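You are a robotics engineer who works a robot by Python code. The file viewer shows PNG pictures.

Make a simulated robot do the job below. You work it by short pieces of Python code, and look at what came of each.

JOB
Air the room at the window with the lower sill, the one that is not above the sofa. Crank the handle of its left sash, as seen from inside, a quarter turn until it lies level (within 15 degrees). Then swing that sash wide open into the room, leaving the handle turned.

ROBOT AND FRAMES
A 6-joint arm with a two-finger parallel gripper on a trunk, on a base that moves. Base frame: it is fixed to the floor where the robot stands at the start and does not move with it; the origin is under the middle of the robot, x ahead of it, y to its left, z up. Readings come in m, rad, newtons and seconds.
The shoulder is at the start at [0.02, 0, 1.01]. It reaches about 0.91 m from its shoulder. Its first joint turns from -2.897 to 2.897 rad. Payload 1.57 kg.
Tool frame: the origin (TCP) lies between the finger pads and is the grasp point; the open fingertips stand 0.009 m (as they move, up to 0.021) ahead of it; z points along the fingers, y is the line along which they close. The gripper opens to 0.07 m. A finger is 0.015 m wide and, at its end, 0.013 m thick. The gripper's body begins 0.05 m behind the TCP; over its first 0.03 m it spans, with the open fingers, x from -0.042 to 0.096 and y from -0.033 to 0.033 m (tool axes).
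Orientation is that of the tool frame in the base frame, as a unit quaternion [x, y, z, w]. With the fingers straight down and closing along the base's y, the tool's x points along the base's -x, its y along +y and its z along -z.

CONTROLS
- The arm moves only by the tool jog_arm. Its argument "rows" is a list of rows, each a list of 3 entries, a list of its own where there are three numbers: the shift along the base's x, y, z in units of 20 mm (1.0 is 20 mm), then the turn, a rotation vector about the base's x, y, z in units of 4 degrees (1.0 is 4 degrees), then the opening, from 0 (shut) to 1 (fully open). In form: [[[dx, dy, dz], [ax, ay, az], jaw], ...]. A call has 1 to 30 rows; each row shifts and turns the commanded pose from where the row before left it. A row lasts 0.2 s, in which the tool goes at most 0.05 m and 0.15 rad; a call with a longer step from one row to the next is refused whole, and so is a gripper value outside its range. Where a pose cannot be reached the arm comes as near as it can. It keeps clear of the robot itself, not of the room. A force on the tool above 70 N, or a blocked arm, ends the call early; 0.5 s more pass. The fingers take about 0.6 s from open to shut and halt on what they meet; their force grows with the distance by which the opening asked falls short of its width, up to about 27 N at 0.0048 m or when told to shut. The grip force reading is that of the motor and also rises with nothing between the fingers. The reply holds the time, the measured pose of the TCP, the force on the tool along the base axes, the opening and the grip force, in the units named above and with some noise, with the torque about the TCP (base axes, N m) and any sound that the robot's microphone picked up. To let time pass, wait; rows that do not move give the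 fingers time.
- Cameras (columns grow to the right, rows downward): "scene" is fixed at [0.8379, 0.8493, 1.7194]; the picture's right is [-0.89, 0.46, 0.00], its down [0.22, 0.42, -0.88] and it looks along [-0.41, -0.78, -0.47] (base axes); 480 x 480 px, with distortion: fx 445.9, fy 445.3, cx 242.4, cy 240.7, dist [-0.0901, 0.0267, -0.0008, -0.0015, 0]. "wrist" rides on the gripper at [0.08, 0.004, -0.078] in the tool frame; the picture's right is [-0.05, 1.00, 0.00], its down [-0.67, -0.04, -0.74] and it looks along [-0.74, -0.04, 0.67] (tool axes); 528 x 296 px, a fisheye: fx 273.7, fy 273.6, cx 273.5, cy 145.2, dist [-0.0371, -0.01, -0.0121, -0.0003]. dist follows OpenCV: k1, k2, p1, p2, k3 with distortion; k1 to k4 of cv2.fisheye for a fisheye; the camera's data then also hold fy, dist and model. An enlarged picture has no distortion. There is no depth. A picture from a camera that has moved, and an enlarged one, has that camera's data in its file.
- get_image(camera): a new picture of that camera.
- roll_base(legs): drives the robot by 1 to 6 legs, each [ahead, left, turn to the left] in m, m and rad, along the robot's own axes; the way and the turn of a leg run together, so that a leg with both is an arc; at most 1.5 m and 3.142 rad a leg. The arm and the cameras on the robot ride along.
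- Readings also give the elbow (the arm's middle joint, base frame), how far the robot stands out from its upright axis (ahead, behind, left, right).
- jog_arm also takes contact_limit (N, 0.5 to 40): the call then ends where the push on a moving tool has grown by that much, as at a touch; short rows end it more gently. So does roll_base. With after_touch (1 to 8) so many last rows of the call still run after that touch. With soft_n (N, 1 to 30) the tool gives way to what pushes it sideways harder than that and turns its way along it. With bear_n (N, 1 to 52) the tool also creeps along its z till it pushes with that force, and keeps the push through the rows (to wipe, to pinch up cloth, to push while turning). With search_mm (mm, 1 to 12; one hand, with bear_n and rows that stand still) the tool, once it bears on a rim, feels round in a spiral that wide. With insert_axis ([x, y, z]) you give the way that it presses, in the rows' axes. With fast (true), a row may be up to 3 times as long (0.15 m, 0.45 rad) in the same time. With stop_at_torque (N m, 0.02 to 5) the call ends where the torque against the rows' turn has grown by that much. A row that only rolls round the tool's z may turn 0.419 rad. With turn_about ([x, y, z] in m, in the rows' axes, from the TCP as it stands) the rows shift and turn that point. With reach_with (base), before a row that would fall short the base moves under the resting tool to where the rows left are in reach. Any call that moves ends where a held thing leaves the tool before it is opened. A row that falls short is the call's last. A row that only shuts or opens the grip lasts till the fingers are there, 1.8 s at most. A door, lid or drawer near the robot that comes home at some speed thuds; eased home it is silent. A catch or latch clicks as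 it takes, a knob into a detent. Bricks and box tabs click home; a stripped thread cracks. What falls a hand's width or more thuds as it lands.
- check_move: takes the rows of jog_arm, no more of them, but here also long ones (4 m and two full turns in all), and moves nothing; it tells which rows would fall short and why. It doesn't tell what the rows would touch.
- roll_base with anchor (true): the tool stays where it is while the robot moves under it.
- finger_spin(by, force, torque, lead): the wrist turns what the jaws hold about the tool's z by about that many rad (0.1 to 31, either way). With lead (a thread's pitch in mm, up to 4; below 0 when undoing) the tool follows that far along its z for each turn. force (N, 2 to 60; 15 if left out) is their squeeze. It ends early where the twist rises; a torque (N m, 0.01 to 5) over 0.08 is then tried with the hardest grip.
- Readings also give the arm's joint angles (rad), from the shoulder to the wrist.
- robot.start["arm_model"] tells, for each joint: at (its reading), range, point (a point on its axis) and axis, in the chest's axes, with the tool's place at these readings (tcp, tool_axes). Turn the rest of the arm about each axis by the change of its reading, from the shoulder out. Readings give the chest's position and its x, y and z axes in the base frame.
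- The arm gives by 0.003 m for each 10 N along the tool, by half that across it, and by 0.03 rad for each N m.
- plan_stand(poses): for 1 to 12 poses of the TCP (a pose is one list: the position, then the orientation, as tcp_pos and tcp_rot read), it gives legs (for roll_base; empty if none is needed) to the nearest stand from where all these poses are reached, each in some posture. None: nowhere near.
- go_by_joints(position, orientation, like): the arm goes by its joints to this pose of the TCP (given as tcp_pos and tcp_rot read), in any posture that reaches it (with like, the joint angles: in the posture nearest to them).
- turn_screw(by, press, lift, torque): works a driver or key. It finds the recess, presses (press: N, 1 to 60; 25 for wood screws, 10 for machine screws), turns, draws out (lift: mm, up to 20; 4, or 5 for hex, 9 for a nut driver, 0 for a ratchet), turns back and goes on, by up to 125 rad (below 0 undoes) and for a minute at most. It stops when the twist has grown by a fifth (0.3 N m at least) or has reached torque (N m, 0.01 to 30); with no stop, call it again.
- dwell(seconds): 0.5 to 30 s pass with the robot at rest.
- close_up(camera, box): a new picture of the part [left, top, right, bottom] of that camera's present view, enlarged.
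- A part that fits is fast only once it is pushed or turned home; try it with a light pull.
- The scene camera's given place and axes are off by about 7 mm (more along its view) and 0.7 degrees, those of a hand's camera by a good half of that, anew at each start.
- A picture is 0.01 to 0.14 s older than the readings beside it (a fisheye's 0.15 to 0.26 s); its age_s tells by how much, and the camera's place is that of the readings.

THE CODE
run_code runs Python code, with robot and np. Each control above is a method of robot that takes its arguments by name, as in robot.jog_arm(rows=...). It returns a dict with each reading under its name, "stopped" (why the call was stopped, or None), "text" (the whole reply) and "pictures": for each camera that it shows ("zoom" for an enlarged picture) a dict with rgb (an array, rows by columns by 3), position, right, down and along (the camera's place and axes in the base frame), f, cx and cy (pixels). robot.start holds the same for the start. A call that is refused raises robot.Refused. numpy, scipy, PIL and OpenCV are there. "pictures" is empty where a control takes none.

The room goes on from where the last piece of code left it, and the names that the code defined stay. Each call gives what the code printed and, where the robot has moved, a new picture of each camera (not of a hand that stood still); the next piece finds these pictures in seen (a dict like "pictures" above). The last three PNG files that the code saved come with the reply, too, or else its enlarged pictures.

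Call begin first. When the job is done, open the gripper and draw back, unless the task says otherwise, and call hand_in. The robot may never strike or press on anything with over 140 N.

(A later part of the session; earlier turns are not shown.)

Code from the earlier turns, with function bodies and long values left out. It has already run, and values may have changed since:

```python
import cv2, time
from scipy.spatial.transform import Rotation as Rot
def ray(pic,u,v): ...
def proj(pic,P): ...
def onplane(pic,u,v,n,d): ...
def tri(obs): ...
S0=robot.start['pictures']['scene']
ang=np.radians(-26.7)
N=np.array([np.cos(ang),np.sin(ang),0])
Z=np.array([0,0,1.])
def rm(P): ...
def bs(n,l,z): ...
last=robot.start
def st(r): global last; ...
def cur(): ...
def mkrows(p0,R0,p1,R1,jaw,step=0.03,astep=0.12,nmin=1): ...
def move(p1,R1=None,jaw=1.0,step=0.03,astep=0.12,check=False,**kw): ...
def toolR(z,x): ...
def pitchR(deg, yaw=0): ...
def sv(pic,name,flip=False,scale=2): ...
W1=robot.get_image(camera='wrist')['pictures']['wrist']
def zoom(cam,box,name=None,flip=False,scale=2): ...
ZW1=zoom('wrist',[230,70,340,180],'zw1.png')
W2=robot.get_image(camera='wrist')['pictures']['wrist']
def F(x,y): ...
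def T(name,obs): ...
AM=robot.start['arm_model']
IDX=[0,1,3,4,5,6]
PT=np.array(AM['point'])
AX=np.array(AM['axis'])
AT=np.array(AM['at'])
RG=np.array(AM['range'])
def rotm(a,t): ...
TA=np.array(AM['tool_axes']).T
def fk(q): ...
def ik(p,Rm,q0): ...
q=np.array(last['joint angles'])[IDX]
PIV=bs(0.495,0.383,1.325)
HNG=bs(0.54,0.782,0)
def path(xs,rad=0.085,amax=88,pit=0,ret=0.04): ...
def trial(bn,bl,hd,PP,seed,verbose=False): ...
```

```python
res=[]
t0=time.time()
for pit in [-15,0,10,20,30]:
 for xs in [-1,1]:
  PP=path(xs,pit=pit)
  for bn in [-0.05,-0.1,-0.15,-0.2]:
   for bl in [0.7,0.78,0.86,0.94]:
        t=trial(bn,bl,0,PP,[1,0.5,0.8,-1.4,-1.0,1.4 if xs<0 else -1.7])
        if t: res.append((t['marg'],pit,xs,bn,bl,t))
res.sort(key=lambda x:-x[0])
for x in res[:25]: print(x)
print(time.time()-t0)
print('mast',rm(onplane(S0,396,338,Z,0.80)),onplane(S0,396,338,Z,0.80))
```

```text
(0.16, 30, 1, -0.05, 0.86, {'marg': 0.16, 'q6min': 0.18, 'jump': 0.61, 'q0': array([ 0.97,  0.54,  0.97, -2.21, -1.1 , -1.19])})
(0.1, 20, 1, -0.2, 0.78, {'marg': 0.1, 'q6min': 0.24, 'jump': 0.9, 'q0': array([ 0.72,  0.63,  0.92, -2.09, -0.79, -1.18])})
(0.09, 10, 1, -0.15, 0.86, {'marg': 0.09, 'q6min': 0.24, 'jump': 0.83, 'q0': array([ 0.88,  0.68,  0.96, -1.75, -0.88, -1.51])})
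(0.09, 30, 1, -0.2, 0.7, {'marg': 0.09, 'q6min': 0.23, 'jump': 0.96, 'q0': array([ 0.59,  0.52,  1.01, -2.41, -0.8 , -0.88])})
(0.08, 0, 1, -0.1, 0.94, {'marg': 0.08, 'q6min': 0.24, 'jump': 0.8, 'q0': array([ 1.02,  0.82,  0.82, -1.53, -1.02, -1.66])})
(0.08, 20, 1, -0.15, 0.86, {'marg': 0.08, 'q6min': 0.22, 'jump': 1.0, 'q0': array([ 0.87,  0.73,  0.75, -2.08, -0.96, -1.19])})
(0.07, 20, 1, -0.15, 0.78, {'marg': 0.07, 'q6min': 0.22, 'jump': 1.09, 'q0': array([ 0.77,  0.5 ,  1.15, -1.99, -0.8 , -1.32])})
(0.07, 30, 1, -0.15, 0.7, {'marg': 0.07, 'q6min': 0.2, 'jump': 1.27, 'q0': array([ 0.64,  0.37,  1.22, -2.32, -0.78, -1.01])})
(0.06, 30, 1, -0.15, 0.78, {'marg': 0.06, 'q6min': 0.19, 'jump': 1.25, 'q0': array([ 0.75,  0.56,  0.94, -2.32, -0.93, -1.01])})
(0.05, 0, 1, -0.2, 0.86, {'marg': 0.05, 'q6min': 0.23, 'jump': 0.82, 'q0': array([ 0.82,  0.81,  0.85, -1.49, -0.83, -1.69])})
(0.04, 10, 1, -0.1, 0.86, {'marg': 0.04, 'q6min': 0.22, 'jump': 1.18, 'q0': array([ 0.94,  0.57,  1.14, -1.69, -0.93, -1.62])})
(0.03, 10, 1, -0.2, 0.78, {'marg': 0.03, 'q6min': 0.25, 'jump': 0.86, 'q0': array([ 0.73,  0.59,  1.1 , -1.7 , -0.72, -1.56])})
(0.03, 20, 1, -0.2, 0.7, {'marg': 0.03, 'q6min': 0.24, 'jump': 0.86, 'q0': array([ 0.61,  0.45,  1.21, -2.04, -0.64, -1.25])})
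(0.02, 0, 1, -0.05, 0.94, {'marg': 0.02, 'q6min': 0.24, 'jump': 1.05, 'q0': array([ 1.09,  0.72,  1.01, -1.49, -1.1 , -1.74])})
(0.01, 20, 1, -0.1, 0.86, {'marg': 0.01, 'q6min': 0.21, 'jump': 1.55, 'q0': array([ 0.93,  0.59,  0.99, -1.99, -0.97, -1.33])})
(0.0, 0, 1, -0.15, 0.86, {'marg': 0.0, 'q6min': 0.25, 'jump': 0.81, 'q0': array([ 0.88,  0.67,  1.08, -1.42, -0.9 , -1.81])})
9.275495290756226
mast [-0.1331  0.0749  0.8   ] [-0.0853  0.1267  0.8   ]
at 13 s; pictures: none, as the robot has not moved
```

```python
res=[]
for pit in [0,10,20]:
  PP=path(1,pit=pit,ret=0.0)
  for bn in [-0.1,-0.14,-0.18,-0.22]:
   for bl in [0.78,0.82,0.86,0.9]:
        t=trial(bn,bl,-45,PP,[0.2,0.5,0.8,-1.4,-1.0,-1.7])
        if t: res.append((t['marg'],pit,bn,bl,t))
res.sort(key=lambda x:-x[0])
for x in res[:25]: print(x)
r=move(bs(0.05,0.5,1.25),pitchR(60,90))
r=move(bs(0.13,0.38,1.25),pitchR(70,60))
```

```text
(0.1, 10, -0.18, 0.82, {'marg': 0.1, 'q6min': 0.24, 'jump': 0.85, 'q0': array([-0.01,  0.63,  1.05, -1.72, -0.77, -1.54])})
(0.1, 10, -0.18, 0.86, {'marg': 0.1, 'q6min': 0.26, 'jump': 0.9, 'q0': array([ 0.04,  0.74,  0.85, -1.79, -0.83, -1.44])})
(0.1, 20, -0.18, 0.78, {'marg': 0.1, 'q6min': 0.24, 'jump': 0.96, 'q0': array([-0.07,  0.56,  1.04, -2.05, -0.76, -1.24])})
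(0.1, 20, -0.18, 0.82, {'marg': 0.1, 'q6min': 0.24, 'jump': 1.02, 'q0': array([-0.02,  0.67,  0.86, -2.09, -0.84, -1.18])})
(0.09, 0, -0.14, 0.9, {'marg': 0.09, 'q6min': 0.24, 'jump': 0.76, 'q0': array([ 0.13,  0.75,  0.96, -1.47, -0.92, -1.74])})
(0.09, 0, -0.18, 0.86, {'marg': 0.09, 'q6min': 0.23, 'jump': 0.81, 'q0': array([ 0.04,  0.73,  0.99, -1.44, -0.83, -1.77])})
(0.09, 10, -0.14, 0.9, {'marg': 0.09, 'q6min': 0.24, 'jump': 0.95, 'q0': array([ 0.12,  0.76,  0.81, -1.79, -0.92, -1.44])})
(0.09, 20, -0.22, 0.78, {'marg': 0.09, 'q6min': 0.27, 'jump': 0.96, 'q0': array([-0.11,  0.69,  0.83, -2.15, -0.77, -1.1 ])})
(0.08, 10, -0.14, 0.82, {'marg': 0.08, 'q6min': 0.25, 'jump': 1.0, 'q0': array([ 0.04,  0.53,  1.21, -1.66, -0.81, -1.63])})
(0.08, 10, -0.14, 0.86, {'marg': 0.08, 'q6min': 0.24, 'jump': 0.89, 'q0': array([ 0.08,  0.63,  1.04, -1.72, -0.86, -1.55])})
(0.08, 10, -0.22, 0.78, {'marg': 0.08, 'q6min': 0.25, 'jump': 0.89, 'q0': array([-0.1 ,  0.64,  1.03, -1.73, -0.68, -1.51])})
(0.08, 10, -0.22, 0.82, {'marg': 0.08, 'q6min': 0.24, 'jump': 0.83, 'q0': array([-0.05,  0.75,  0.84, -1.81, -0.74, -1.41])})
(0.07, 0, -0.1, 0.9, {'marg': 0.07, 'q6min': 0.25, 'jump': 0.9, 'q0': array([ 0.18,  0.66,  1.11, -1.44, -0.98, -1.81])})
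(0.07, 10, -0.18, 0.78, {'marg': 0.07, 'q6min': 0.26, 'jump': 0.89, 'q0': array([-0.06,  0.53,  1.2 , -1.65, -0.71, -1.62])})
(0.07, 20, -0.14, 0.78, {'marg': 0.07, 'q6min': 0.21, 'jump': 0.99, 'q0': array([-0.02,  0.46,  1.21, -1.98, -0.78, -1.34])})
(0.07, 20, -0.14, 0.82, {'marg': 0.07, 'q6min': 0.25, 'jump': 1.23, 'q0': array([ 0.02,  0.56,  1.05, -2.01, -0.85, -1.3 ])})
(0.07, 20, -0.14, 0.86, {'marg': 0.07, 'q6min': 0.21, 'jump': 0.99, 'q0': array([ 0.07,  0.68,  0.85, -2.05, -0.93, -1.23])})
(0.06, 0, -0.14, 0.86, {'marg': 0.06, 'q6min': 0.26, 'jump': 0.83, 'q0': array([ 0.09,  0.63,  1.15, -1.4 , -0.89, -1.85])})
(0.05, 0, -0.22, 0.82, {'marg': 0.05, 'q6min': 0.22, 'jump': 0.89, 'q0': array([-0.05,  0.73,  0.99, -1.41, -0.75, -1.79])})
(0.05, 10, -0.1, 0.86, {'marg': 0.05, 'q6min': 0.21, 'jump': 1.06, 'q0': array([ 0.14,  0.55,  1.18, -1.67, -0.91, -1.63])})
(0.05, 10, -0.1, 0.9, {'marg': 0.05, 'q6min': 0.24, 'jump': 1.11, 'q0': array([ 0.18,  0.66,  0.99, -1.73, -0.96, -1.54])})
(0.04, 10, -0.1, 0.82, {'marg': 0.04, 'q6min': 0.23, 'jump': 1.13, 'q0': array([ 0.09,  0.45,  1.34, -1.62, -0.86, -1.7 ])})
(0.04, 20, -0.1, 0.9, {'marg': 0.04, 'q6min': 0.22, 'jump': 1.4, 'q0': array([ 0.16,  0.71,  0.8 , -2.03, -1.02, -1.26])})
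(0.02, 10, -0.14, 0.78, {'marg': 0.02, 'q6min': 0.23, 'jump': 0.86, 'q0': array([-0.01,  0.44,  1.35, -1.6 , -0.76, -1.7 ])})
(0.02, 20, -0.1, 0.78, {'marg': 0.02, 'q6min': 0.18, 'jump': 1.41, 'q0': array([ 0.03,  0.37,  1.34, -1.92, -0.81, -1.43])})
stopped None | tcp room [0.0511 0.5011 1.2514] F room [-0.0893 -0.0449 -0.3   ] T [ 0.009  -0.0179  0.03  ] open 0.0698 0.1 q [-1.019, 0.0, 0.0, 1.543, 0.052, 1.073, -0.091] base [0.0006, 0.0004, -0.001]
stopped None | tcp room [0.1302 0.3809 1.2495] F room [-0.4023 -0.0904  0.3   ] T [-0.0089 -0.0269  0.    ] open 0.0698 0.1 q [-0.855, -0.192, 0.0, 1.707, -0.099, 1.286, 0.278] base [0.0006, 0.0004, -0.001]
at 18 s; pictures: scene, wrist
```

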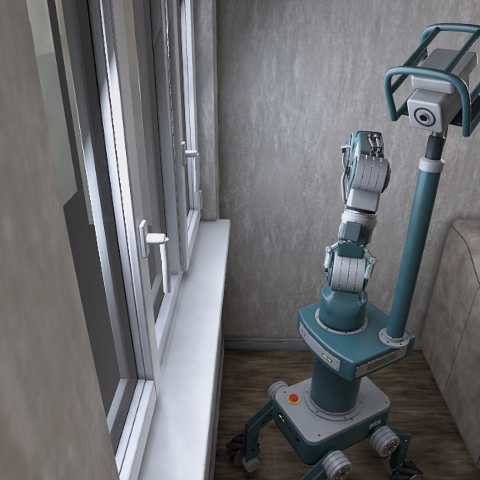

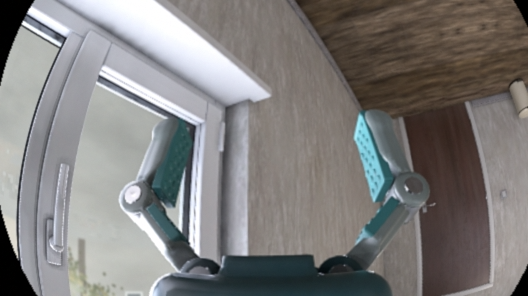

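```python
def leg_to(n,l,hd=None):
    x,y,h=last['robot x, y, heading']; t=bs(n,l,0)
    d=np.array([t[0]-x,t[1]-y]); c,s=np.cos(h),np.sin(h)
    return [float(c*d[0]+s*d[1]),float(-s*d[0]+c*d[1]),0.0]
def base_room():
    x,y,h=last['robot x, y, heading']; return rm([x,y,0])[:2],np.degrees(h-ang)
for n,l in [(-0.06,0.15),(-0.08,0.6),(-0.16,0.86)]:
    r=st(robot.roll_base(legs=[leg_to(n,l)])); print(base_room())
    if r['stopped']: break
```

```text
stopped None | tcp room [0.0728 0.5324 1.25  ] F room [ 1.0276  0.4049 -0.8   ] T [-0.0135  0.0268  0.    ] open 0.0698 0.0 q [-0.848, -0.195, 0.0, 1.707, -0.093, 1.292, 0.269] base [0.0127, 0.1617, -0.008]
(array([-0.0613,  0.1502]), np.float64(26.24163376389534))
stopped None | tcp room [0.0594 0.9738 1.2494] F room [-0.0455  0.3129  0.    ] T [-0.0179  0.0134  0.03  ] open 0.0698 0.1 q [-0.852, -0.192, 0.0, 1.705, -0.094, 1.292, 0.272] base [0.2032, 0.5624, -0.01]
(array([-0.0712,  0.5937]), np.float64(26.127042204869177))
stopped None | tcp room [-0.0289  1.2367  1.2488] F room [ 0.3135 -0.1781  0.2   ] T [ 0.0045 -0.0089 -0.02  ] open 0.0698 0.1 q [-0.85, -0.194, 0.0, 1.707, -0.094, 1.29, 0.271] base [0.2428, 0.8396, -0.006]
(array([-0.1603,  0.8592]), np.float64(26.356225322921507))
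at 26 s; pictures: scene, wrist
```

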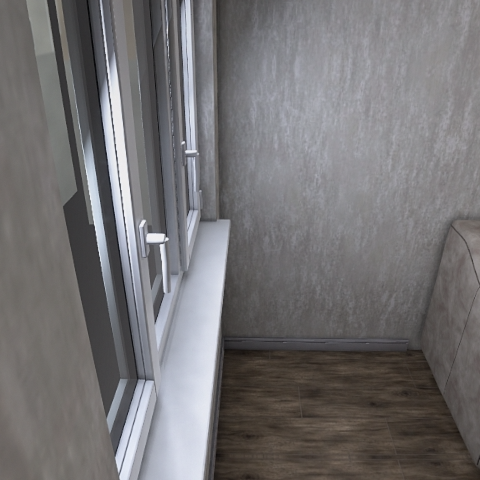

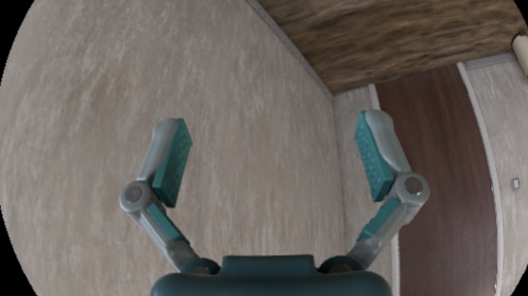

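```python
r=st(robot.roll_base(legs=[[0,0,float(np.radians(-45-base_room()[1]))]])); print(base_room())
def ik_now(p,R,seed):
    C=np.array(last['chest axes']).T; c=np.array(last['chest position'])
    return ik(C.T@(np.array(p)-c),C.T@R.as_matrix(),seed)
print(last['chest axes'],last['chest position'])
a=np.radians(10); RG0=toolR(N*np.cos(a)-Z*np.sin(a),Z)
pA=bs(0.27,0.48,1.36)
qA,e,pts=ik_now(pA,RG0,[0.2,0.5,0.8,-1.4,-1.0,-1.7]); print(qA,e)
q0=np.array(last['joint angles'])[IDX]
C=np.array(last['chest axes']).T; c=np.array(last['chest position'])
for s in np.linspace(0,1,9):
    p,Rm,pts,_=fk(q0+(qA-q0)*s); print(rm(C@p+c),rm(C@Rm[:,2]))
```

```text
stopped None | tcp room [0.2422 0.8567 1.2495] F room [ 0.7147  0.3595 -0.1   ] T [ 0.0134 -0.0044  0.02  ] open 0.0698 0.1 q [-0.855, -0.188, 0.0, 1.705, -0.096, 1.288, 0.278] base [0.2418, 0.8314, -1.234]
(array([-0.1575,  0.8514]), np.float64(-44.00299191914359))
[[0.3298, -0.944, -0.0005], [0.944, 0.3298, -0.0012], [0.0013, -0.0001, 1.0]] [0.2405, 0.8352, 1.01]
[ 0.2337  0.0821  1.5271 -1.7539 -1.0047 -1.5049] 3.207009818546102e-06
[0.2403 0.8554 1.2518] [ 0.3371 -0.0631 -0.9394]
[0.2965 0.7692 1.279 ] [ 0.5596 -0.2796 -0.7801]
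[0.3306 0.6873 1.3196] [ 0.7001 -0.4574 -0.5482]
[0.3465 0.6196 1.3639] [ 0.7821 -0.5488 -0.2951]
[0.35   0.5701 1.401 ] [ 0.8386 -0.5392 -0.0771]
[0.3452 0.5366 1.4218] [ 0.8932 -0.4458  0.0579]
[0.3328 0.5136 1.421 ] [ 0.9492 -0.3036  0.0823]
[0.3094 0.4957 1.3987] [ 0.9889 -0.148  -0.0039]
[0.27 0.48 1.36] [ 0.9848 -0.     -0.1736]
at 29 s; pictures: scene, wrist
```

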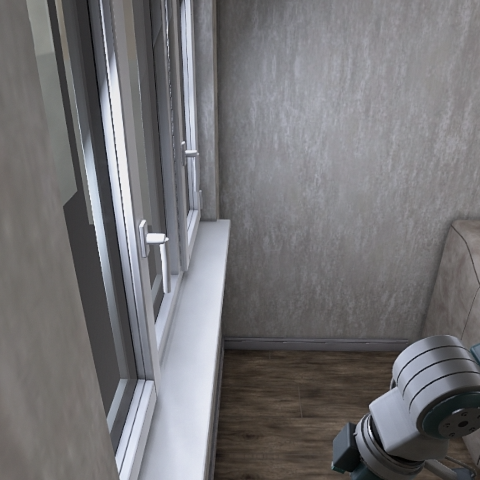

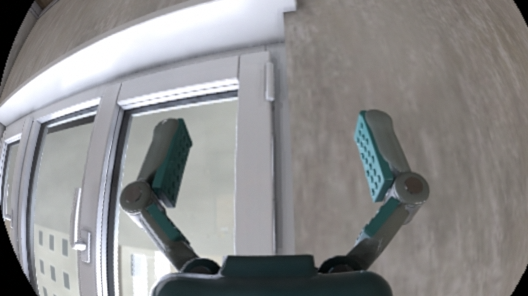

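```python
W5=robot.get_image(camera='wrist')['pictures']['wrist']
ZW5=zoom('wrist',[215,5,325,115],'zw5.png',True)
like=[qA[0],qA[1],0,qA[2],qA[3],qA[4],qA[5]]
r=st(robot.go_by_joints(position=pA.tolist(),orientation=RG0.as_quat().tolist(),like=[float(x) for x in like]))
st(robot.dwell(seconds=0.5))
W6=robot.get_image(camera='wrist')['pictures']['wrist']; sv(W6,'w6.png')
```

```text
stopped None | tcp room [0.2703 0.4788 1.3606] F room [-0.0893 -0.0449 -0.3   ] T [ 0.0224  0.0001 -0.02  ] open 0.0698 0.0 q [0.237, 0.08, 0.0, 1.52, -1.763, -1.009, -1.496] base [0.2419, 0.8315, -1.234]
stopped None | tcp room [0.2708 0.4788 1.3608] F room [0.1332 0.4028 0.9   ] T [-0.0089 -0.0045  0.01  ] open 0.0698 0.0 q [0.237, 0.082, 0.0, 1.518, -1.761, -1.011, -1.494] base [0.2419, 0.8315, -1.234]
at 34 s; pictures: scene, wrist, zw5.png, w6.png
```

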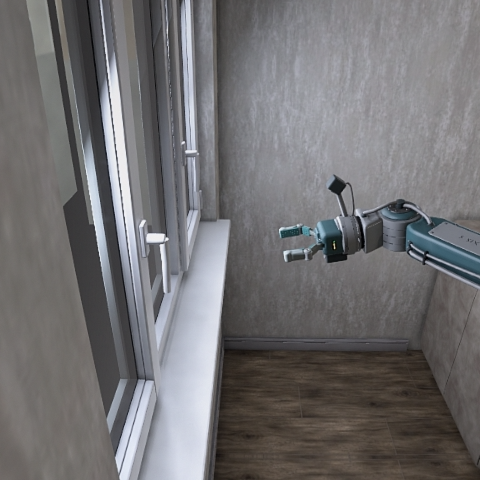

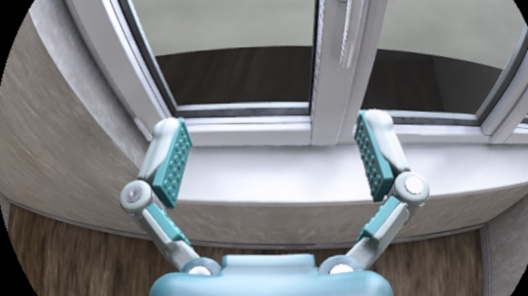

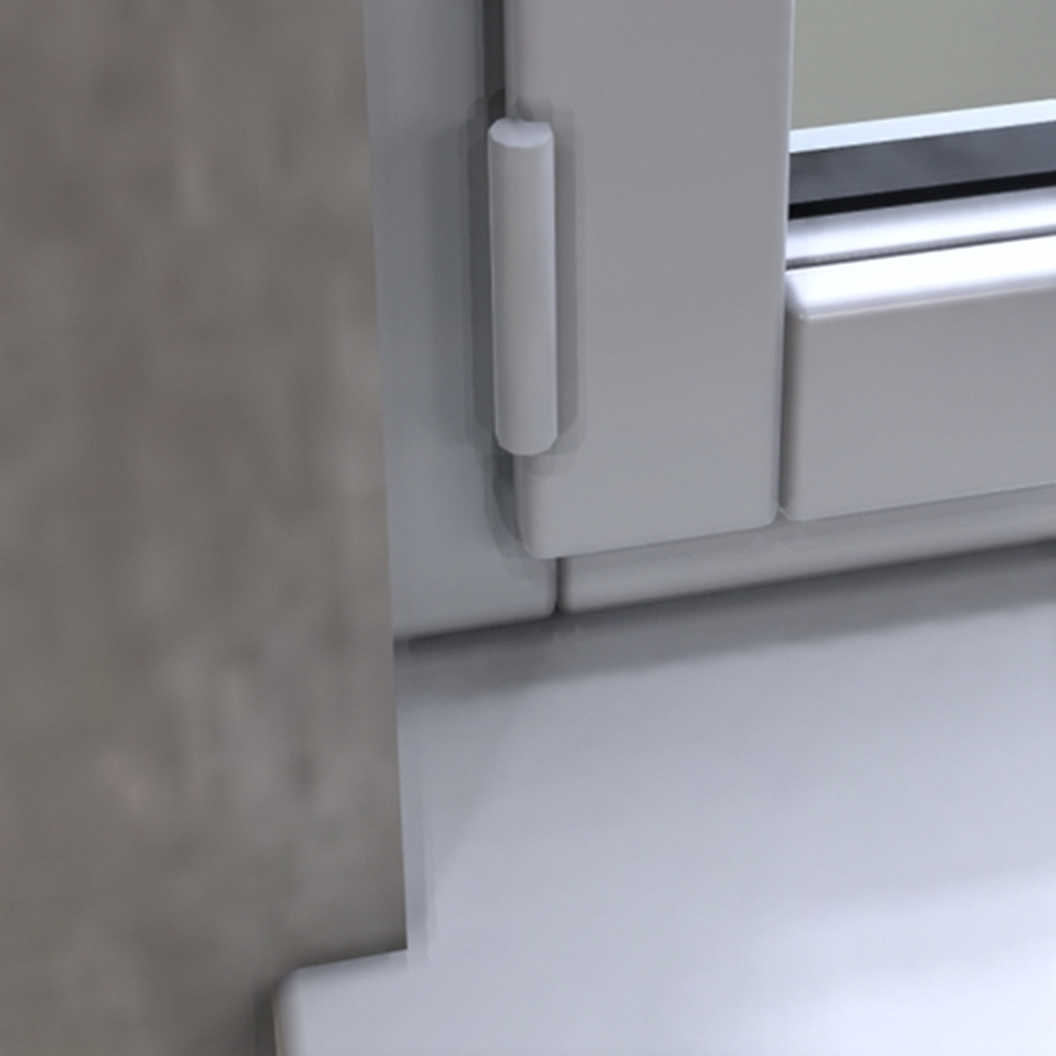

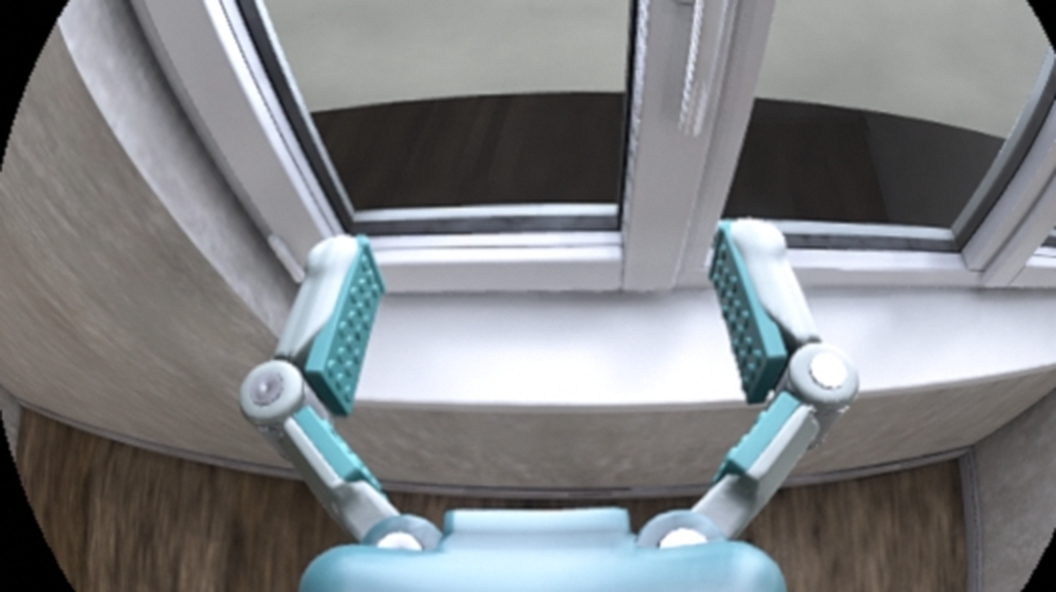

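```python
def FZ(x,y): return (527.5-(x+0.5)/2, 527.5-(y+0.5)/2)
T('hinge top',[(ZW5,*FZ(521,133)),(W6,137,118)])
T('hinge top',[(ZW5,*FZ(521,133)),(W2,*F(391,554))])
T('hinge top',[(ZW5,*FZ(521,133)),(W1,*F(146,549)),(W2,*F(391,554)),(W6,137,118)])
T('tip',[(W1,*F(489,425)),(W2,*F(855,373)),(W6,344,67)])
def zoom_at(P,half,name=None,cam='wrist',flip=False):
    pic=robot.get_image(camera=cam)['pictures'][cam]
    u,v=proj(pic,P); h,w=pic['rgb'].shape[:2]
    u=min(max(u,half),w-half); v=min(max(v,half),h-half)
    return zoom(cam,[int(u-half),int(v-half),int(u+half),int(v+half)],name,flip)
HC=bs(0.495,0.383,1.275)
V=[]
for i,(n,l,z) in enumerate([(0.40,0.51,1.37),(0.40,0.30,1.37),(0.41,0.383,1.36)]):
    move(bs(n,l,z),RG0); robot.dwell(seconds=0.5)
    V.append(zoom_at(HC,100,f'v{i}.png'))
```

```text
hinge top [0.5362 0.7872 1.049 ] [0.0017, 0.0017]
hinge top [0.5442 0.7845 1.0415] [0.0005, 0.0005]
hinge top [0.5404 0.7855 1.0452] [0.0006, 0.0025, 0.0034, 0.005]
tip [0.4855 0.3855 1.2025] [0.0033, 0.0015, 0.0043]
stopped None | tcp room [0.4006 0.5151 1.3688] F room [-0.1792  0.1337 -0.1   ] T [-0.009   0.0179 -0.03  ] open 0.0698 0.0 q [-0.028, 0.253, 0.0, 1.276, -1.862, -0.768, -1.33] base [0.2418, 0.8315, -1.234]
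stopped None | tcp room [0.3996 0.3466 1.3688] F room [-1.4304 -0.2717  0.    ] T [-0.0135  0.0268 -0.04  ] open 0.0698 0.0 q [0.175, 0.831, 0.0, 0.333, -2.023, -1.079, -0.993] base [0.2419, 0.8315, -1.234]
stopped None | tcp room [0.408  0.383  1.3596] F room [-0.8088  1.6081 -0.2   ] T [ 0.009  -0.0179 -0.02  ] open 0.0698 0.0 q [0.127, 0.623, 0.0, 0.735, -1.944, -0.969, -1.178] base [0.2419, 0.8316, -1.234]
at 40 s; pictures: scene, wrist, v0.png, v1.png, v2.png
```

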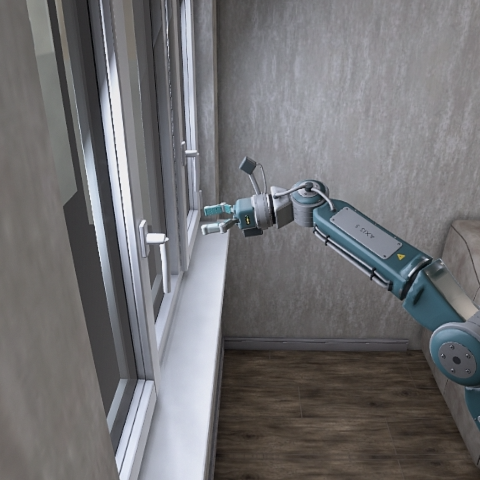

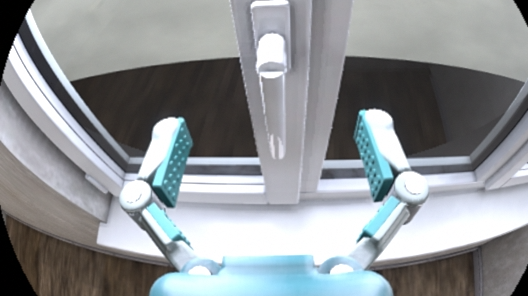

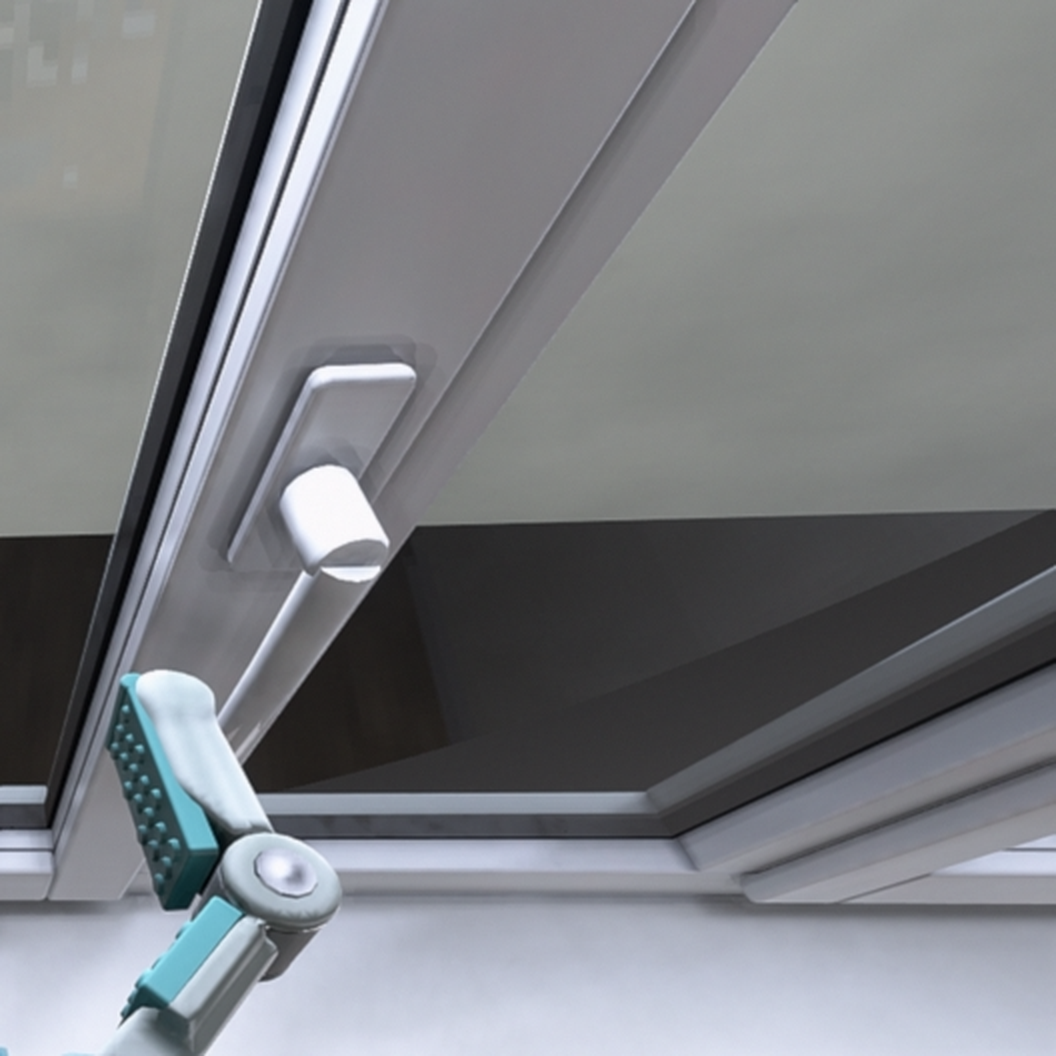

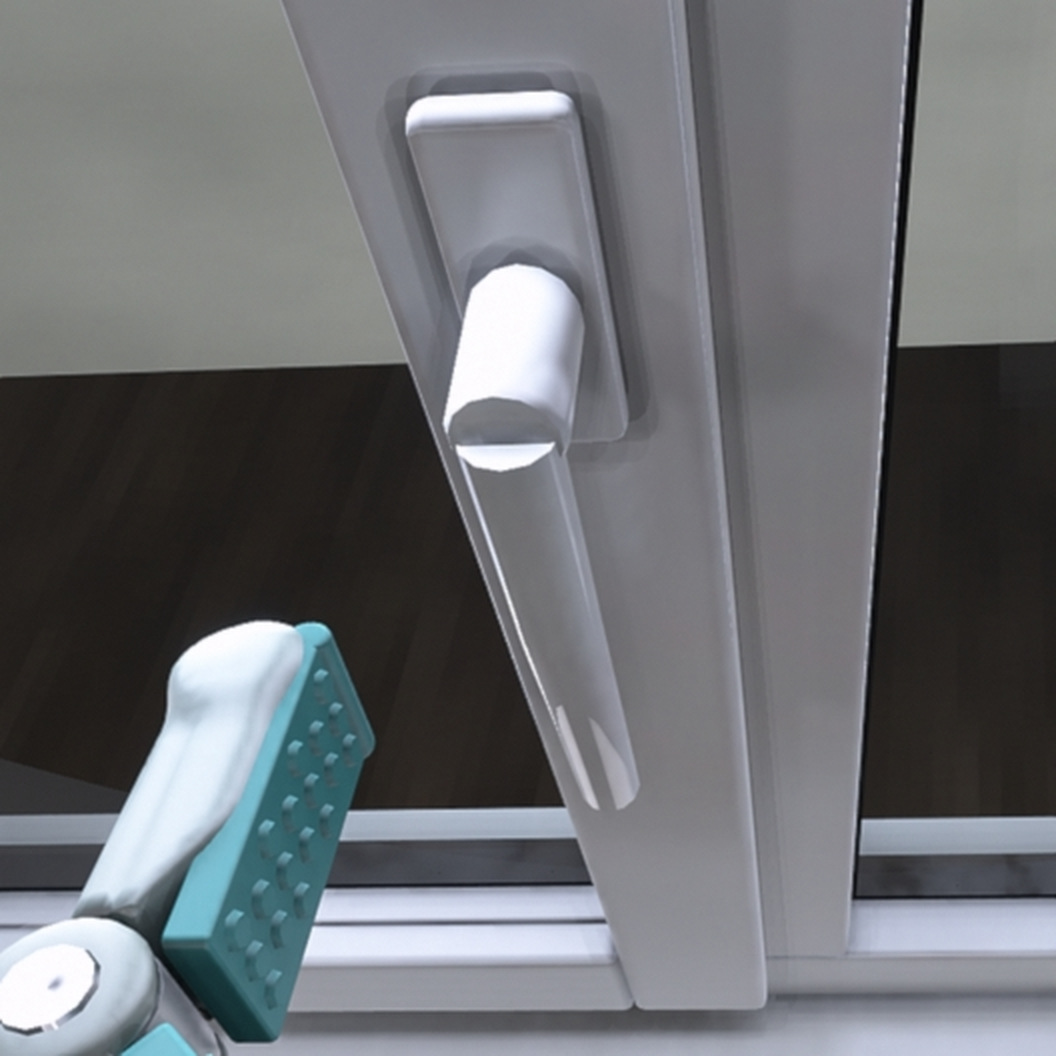

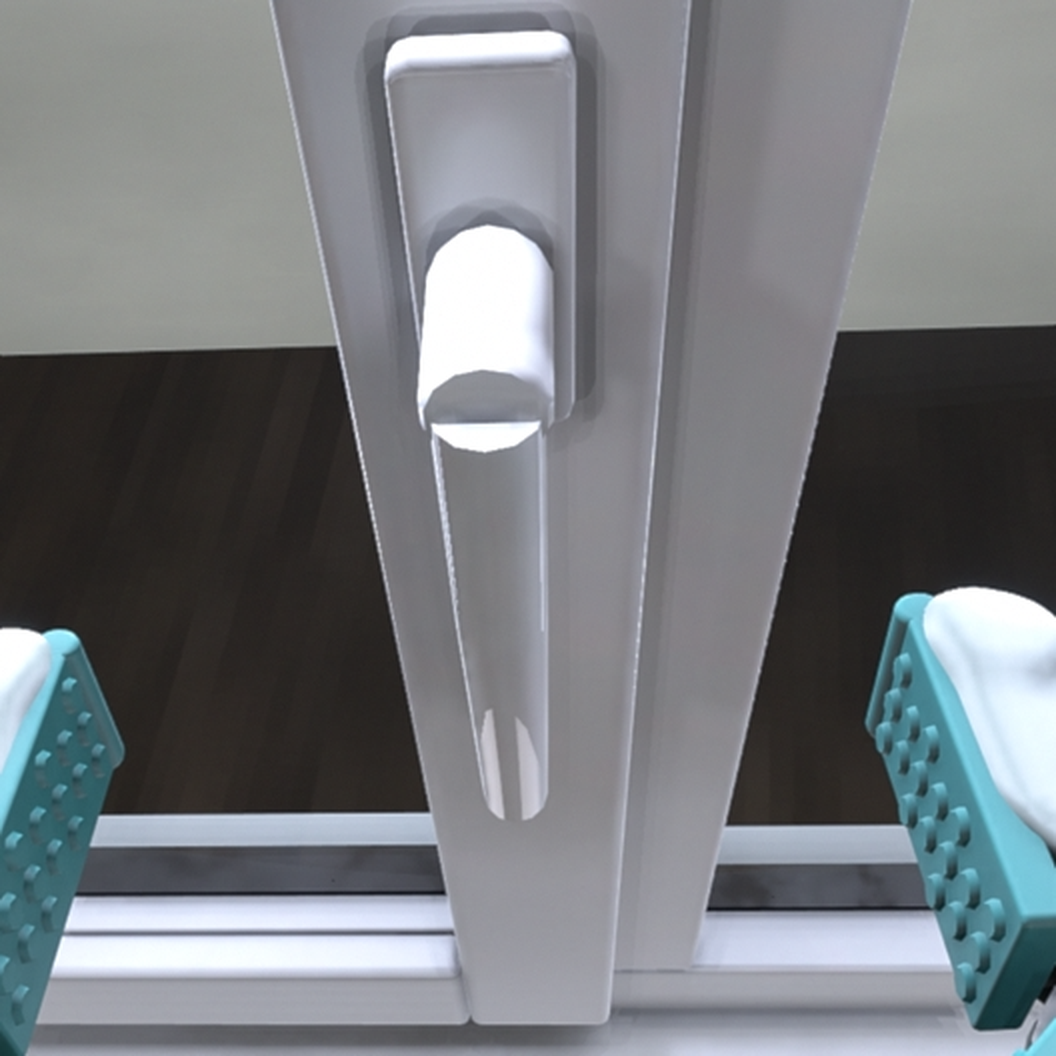

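```python
def H(x,y): return ((x-0.5)/2,(y-0.5)/2)
obs=[(V[0],*H(350,567)),(V[1],*H(505,444)),(V[2],*H(485,423))]
T('hub',obs); T('hub+ZW1',obs+[(ZW1,*H(536,833))])
T('hub front',[(V[0],*H(357,582)),(V[1],*H(500,471)),(V[2],*H(484,451))])
T('plate top front mid',[(V[0],*H(364,380)),(V[1],*H(490,126)),(V[2],*H(480,68))])
T('tip front',[(V[1],*H(614,811)),(V[2],*H(514,822)),(ZW1,*H(508,147))])
T('sash BR corner',[(V[0],*H(124,900)),(V[1],*H(765,1007)),(V[2],*H(608,1022))])
T('sash joint',[(V[0],*H(50,898)),(V[1],*H(635,1004)),(V[2],*H(471,1019))])
for nm,pic,pts in [('V0',V[0],[(0,899),(124,900),(760,903),(1050,906)]),('W6',W6,[(400,293),(660,290),(1040,286)]),('ZW5',ZW5,[(1055-535,1055-557),(1055-775,1055-522),(0,1055-484)])]:
    for p in pts: print(nm,rm(onplane(pic,*H(*p),Z,0.93)))
for p in [(360,402),(550,408),(730,404),(900,392),(1040,370)]: print('sill edge',rm(onplane(W6,*H(*p),Z,0.90)))
```

```text
hub [0.4851 0.3876 1.3227] [0.0007, 0.0002, 0.0006]
hub+ZW1 [0.4832 0.3868 1.3248] [0.0024, 0.0002, 0.0008, 0.0031]
hub front [0.4789 0.3879 1.3228] [0.0008, 0.0001, 0.0007]
plate top front mid [0.5238 0.3863 1.3549] [0.0003, 0.0002, 0.0005]
tip front [0.4808 0.3859 1.205 ] [0.0002, 0.0022, 0.0022]
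sash BR corner [0.5271 0.3563 0.9322] [0.0011, 0.0002, 0.001]
sash joint [0.5298 0.4166 0.9341] [0.0012, 0.0005, 0.0009]
V0 [0.5302 0.4571 0.93  ]
V0 [0.5266 0.3557 0.93  ]
V0 [ 0.5112 -0.1324  0.93  ]
V0 [ 0.5034 -0.3376  0.93  ]
W6 [0.5348 0.6744 0.93  ]
W6 [0.5266 0.374  0.93  ]
W6 [ 0.5073 -0.2941  0.93  ]
ZW5 [0.5417 0.7831 0.93  ]
ZW5 [0.5391 0.7256 0.93  ]
ZW5 [0.535  0.6562 0.93  ]
sill edge [0.4092 0.7178 0.9   ]
sill edge [0.4023 0.5012 0.9   ]
sill edge [0.396  0.3044 0.9   ]
sill edge [0.3867 0.0734 0.9   ]
sill edge [ 0.3767 -0.2478  0.9   ]
at 40 s; pictures: none, as the robot has not moved
```

```python
PIV=bs(0.485,0.387,1.3235); HNG=bs(0.540,0.7855,0)
ang=np.radians(-28.3)
N=np.array([np.cos(ang),np.sin(ang),0]); L=np.array([-np.sin(ang),np.cos(ang),0])
print(rm(PIV),rm(HNG))
a=np.radians(10); zg=N*np.cos(a)-Z*np.sin(a); RG0=toolR(zg,Z)
PG=PIV-0.085*Z+0.003*N
move(PG-0.045*zg,RG0,step=0.02); move(PG-0.045*zg,RG0); st(robot.dwell(seconds=0.5)); print(rm(PG-0.045*zg))
zoom('scene',[120,195,240,315],'zs.png')
W7=robot.get_image(camera='wrist')['pictures']['wrist']; sv(W7,'w7.png')
print(proj(W7,PIV-0.12*Z), proj(W7,PG),proj(W7,cur()[0]))
```

```text
[0.474  0.4004 1.3235] [0.5179 0.8003 0.    ]
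stopped None | tcp room [0.4337 0.4025 1.245 ] F room [-0.3183  0.1693  0.3   ] T [-0.0041 -0.0135 -0.03  ] open 0.0698 0.0 q [0.07, 0.616, 0.0, 1.066, -1.707, -0.813, -1.559] base [0.2419, 0.8315, -1.234]
stopped None | tcp room [0.4316 0.3987 1.2478] F room [-0.0542  0.3116  0.4   ] T [-0.0054  0.0312 -0.03  ] open 0.0698 0.1 q [0.073, 0.616, 0.0, 1.065, -1.698, -0.806, -1.571] base [0.2418, 0.8315, -1.234]
stopped None | tcp room [0.4316 0.3988 1.2479] F room [ 0.359  -0.0339  0.    ] T [ 0.0142 -0.0264  0.05  ] open 0.0698 0.0 q [0.073, 0.616, 0.0, 1.065, -1.698, -0.806, -1.571] base [0.2418, 0.8315, -1.234]
[0.4327 0.4004 1.2463]
[273.7618 120.5231] [270.7524  77.5168] [273.5573 137.1154]
at 43 s; pictures: scene, wrist, zs.png, w7.png
```

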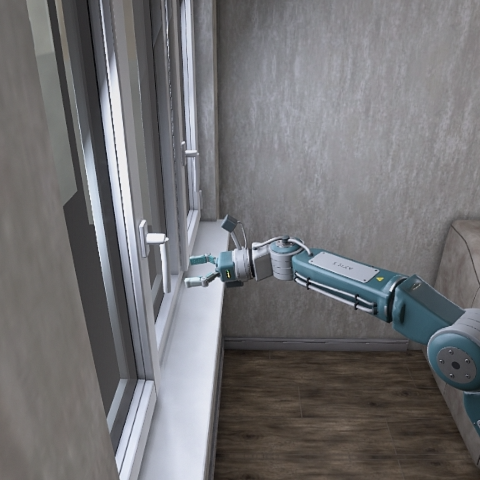

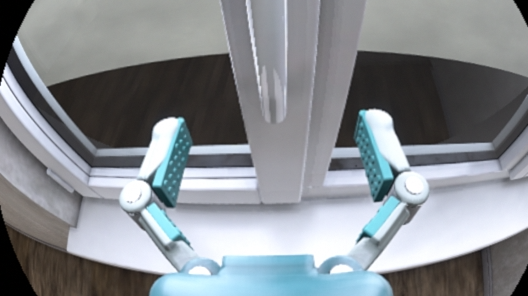

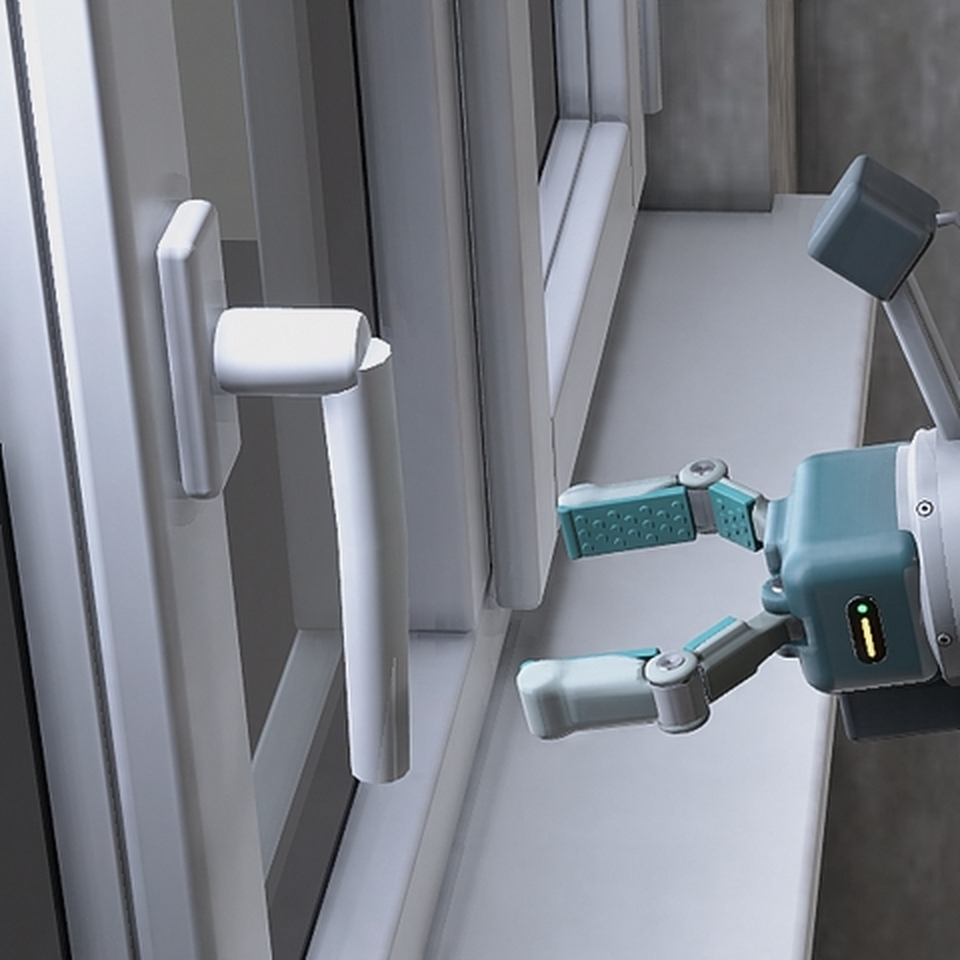

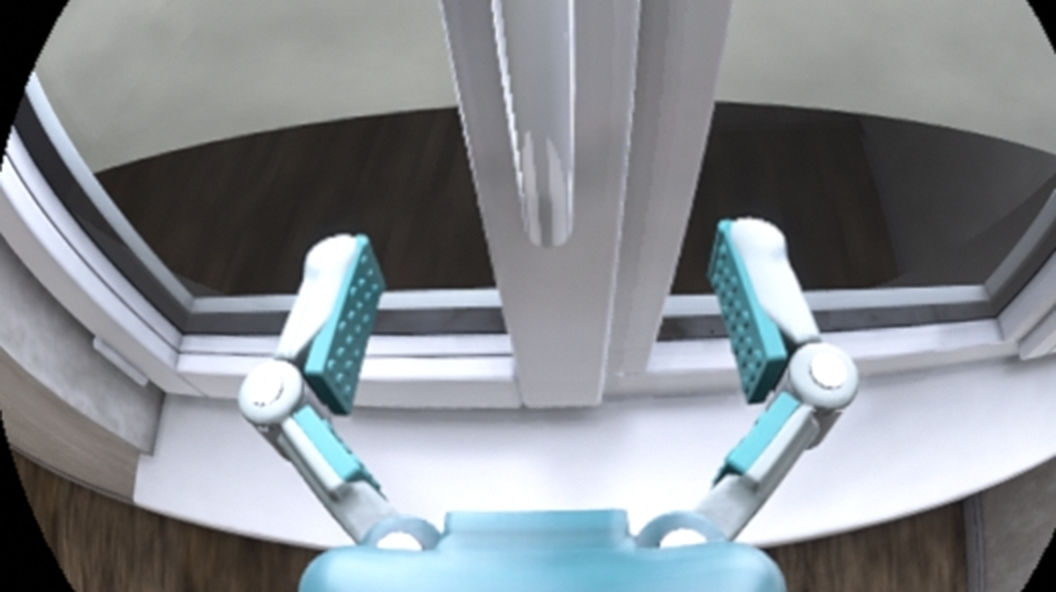

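```python
def rows_from(poses,jaw,p0=None,R0=None):
    if p0 is None: p0,R0=cur()
    rows=[]
    for p,R in poses:
        rows.append([((p-p0)/0.02).tolist(),(np.degrees((R*R0.inv()).as_rotvec())/4).tolist(),jaw]); p0,R0=p,R
    return rows
def arc(p,R,c,axis,angs):
    out=[]
    for a in angs:
        Q=Rot.from_rotvec(np.array(axis)*np.radians(a)); out.append((c+Q.apply(p-c),Q*R))
    return out
P1=[(PG,RG0)]+arc(PG,RG0,PIV,N,np.linspace(0,90,7)[1:])
P2=arc(*P1[-1],HNG,-Z,np.linspace(0,88,23)[1:])
print(robot.check_move(rows=rows_from(P1+P2,1.0))['text'])
q=np.array(last['joint angles'])[IDX]
for p,R in P1+P2:
    q,e,_=ik_now(p,R,q); print(q.round(2),round(e,4))
r=move(PG,RG0,step=0.006,contact_limit=6); st(robot.dwell(seconds=0.5)); print(rm(PG))
zoom('scene',[120,195,240,315],'zs.png')
```

```text
every row is in reach
[ 0.01  0.74  0.88 -1.77 -0.76 -1.46] 0.0002
[-0.    0.7   0.94 -1.74 -0.78 -1.24] 0.0
[-0.02  0.67  0.99 -1.7  -0.81 -1.01] 0.0
[-0.03  0.64  1.01 -1.67 -0.83 -0.77] 0.0
[-0.04  0.62  1.01 -1.64 -0.85 -0.52] 0.0
[-0.05  0.61  0.99 -1.6  -0.86 -0.26] 0.0
[-0.05  0.61  0.95 -1.58 -0.86  0.01] 0.0
[-0.05  0.5   1.13 -1.51 -0.8  -0.09] 0.0001
[-0.05  0.41  1.27 -1.45 -0.74 -0.17] 0.0
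[-0.05  0.32  1.4  -1.38 -0.67 -0.25] 0.0
[-0.06  0.24  1.52 -1.3  -0.6  -0.33] 0.0
[-0.07  0.16  1.62 -1.2  -0.53 -0.42] 0.0
[-0.09  0.08  1.71 -1.09 -0.46 -0.53] 0.0
[-0.12  0.01  1.8  -0.93 -0.38 -0.68] 0.0001
[-0.16 -0.06  1.87 -0.7  -0.31 -0.89] 0.0002
[-0.2  -0.13  1.94 -0.34 -0.26 -1.25] 0.0
[-0.26 -0.19  2.    0.18 -0.24 -1.75] 0.0
[-0.33 -0.24  2.04  0.67 -0.3  -2.22] 0.0
[-0.41 -0.28  2.08  1.   -0.4  -2.53] 0.0
[-0.51 -0.31  2.11  1.19 -0.54 -2.7 ] 0.0
[-0.61 -0.33  2.12  1.3  -0.7  -2.8 ] 0.0001
[-0.71 -0.34  2.12  1.38 -0.87 -2.86] 0.0
[-0.82 -0.33  2.12  1.44 -1.04 -2.89] 0.0
[-0.92 -0.3   2.1   1.48 -1.2  -2.9 ] 0.0
[-1.01 -0.27  2.07  1.52 -1.36 -2.91] 0.0
[-1.08 -0.22  2.03  1.55 -1.5  -2.9 ] 0.0
[-1.15 -0.16  1.98  1.58 -1.63 -2.9 ] 0.0
[-1.2  -0.1   1.92  1.61 -1.75 -2.89] 0.0
[-1.25 -0.04  1.85  1.64 -1.86 -2.89] 0.0
stopped None | tcp room [0.4773 0.4018 1.2367] F room [0.1558 0.7653 0.    ] T [-0.0129 -0.0183  0.05  ] open 0.0698 0.1 q [0.019, 0.73, 0.0, 0.899, -1.761, -0.757, -1.471] base [0.2419, 0.8315, -1.234]
stopped None | tcp room [0.4772 0.4017 1.2368] F room [ 0.1084 -0.6231  0.4   ] T [-0.0271  0.0081  0.01  ] open 0.0698 0.1 q [0.019, 0.73, 0.0, 0.899, -1.761, -0.757, -1.471] base [0.2419, 0.8315, -1.234]
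[0.477  0.4004 1.2385]
at 46 s; pictures: scene, wrist, zs.png
```

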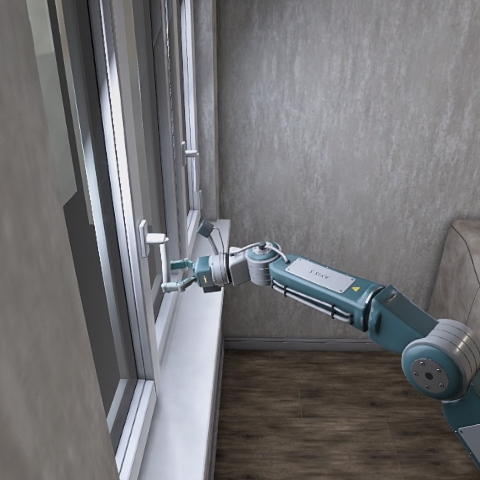

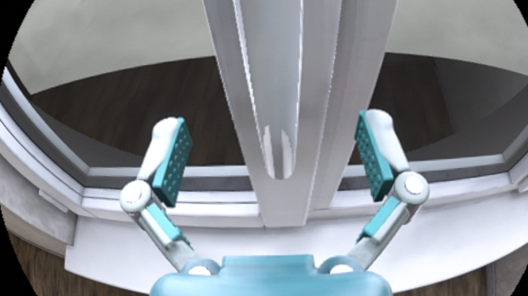

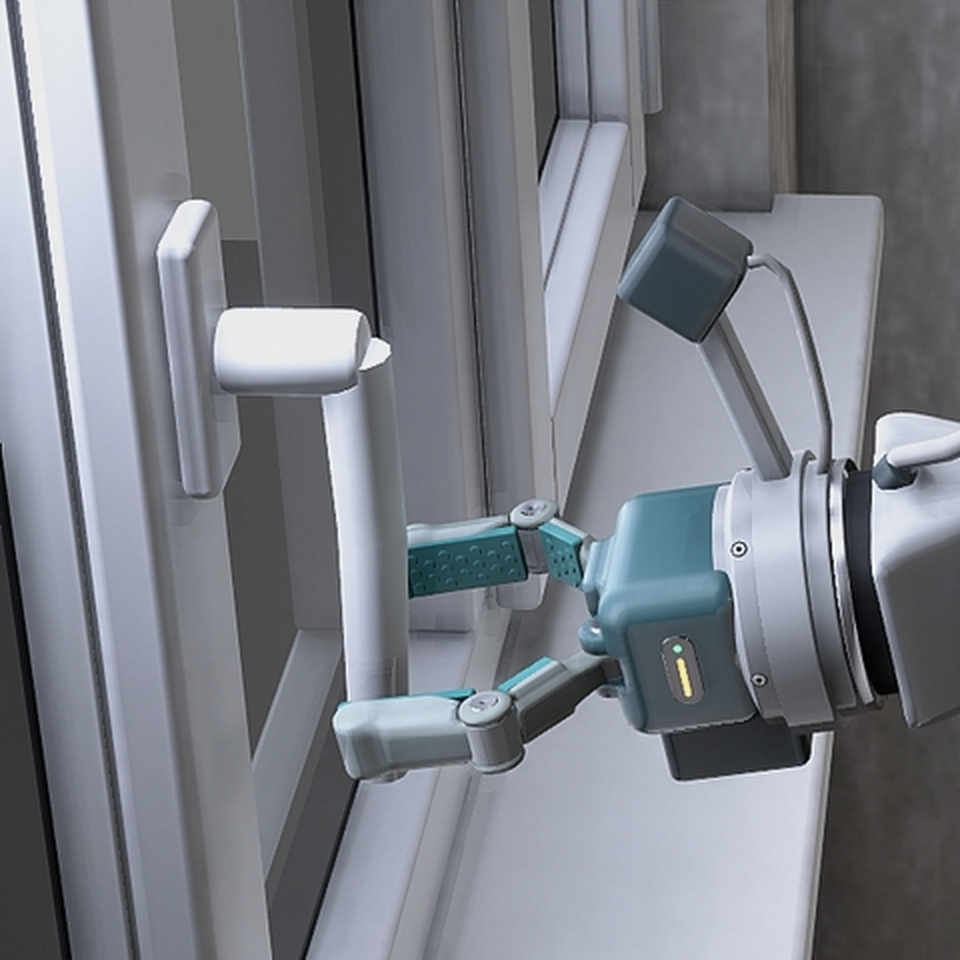

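```python
PG=PG+0.005*N
r=move(PG,RG0,step=0.003,contact_limit=6)
r=st(robot.jog_arm(rows=[[[0,0,0],[0,0,0],0.5],[[0,0,0],[0,0,0],0.35],[[0,0,0],[0,0,0],0.0],[[0,0,0],[0,0,0],0.0],[[0,0,0],[0,0,0],0.0]]))
st(robot.dwell(seconds=0.5))
zoom('scene',[120,195,240,315],'zs.png')
```

```text
stopped None | tcp room [0.4809 0.4005 1.2386] F room [0.806  1.4562 0.5   ] T [ 0.0095 -0.0176  0.01  ] open 0.0698 0.1 q [0.016, 0.754, 0.0, 0.843, -1.808, -0.763, -1.415] base [0.2419, 0.8315, -1.234]
stopped None | tcp room [0.4811 0.3993 1.2386] F room [-0.4538 -2.743   0.4   ] T [-0.0203 -0.0677  0.    ] open 0.0162 26.8 q [0.016, 0.754, 0.0, 0.846, -1.799, -0.759, -1.422] base [0.2418, 0.8314, -1.234]
stopped None | tcp room [0.4811 0.3993 1.2386] F room [-0.718  -2.8852 -0.3   ] T [-0.061  -0.0555 -0.06  ] open 0.0162 27.3 q [0.016, 0.754, 0.0, 0.846, -1.799, -0.759, -1.422] base [0.2419, 0.8315, -1.234]
at 49 s; pictures: scene, wrist, zs.png
```

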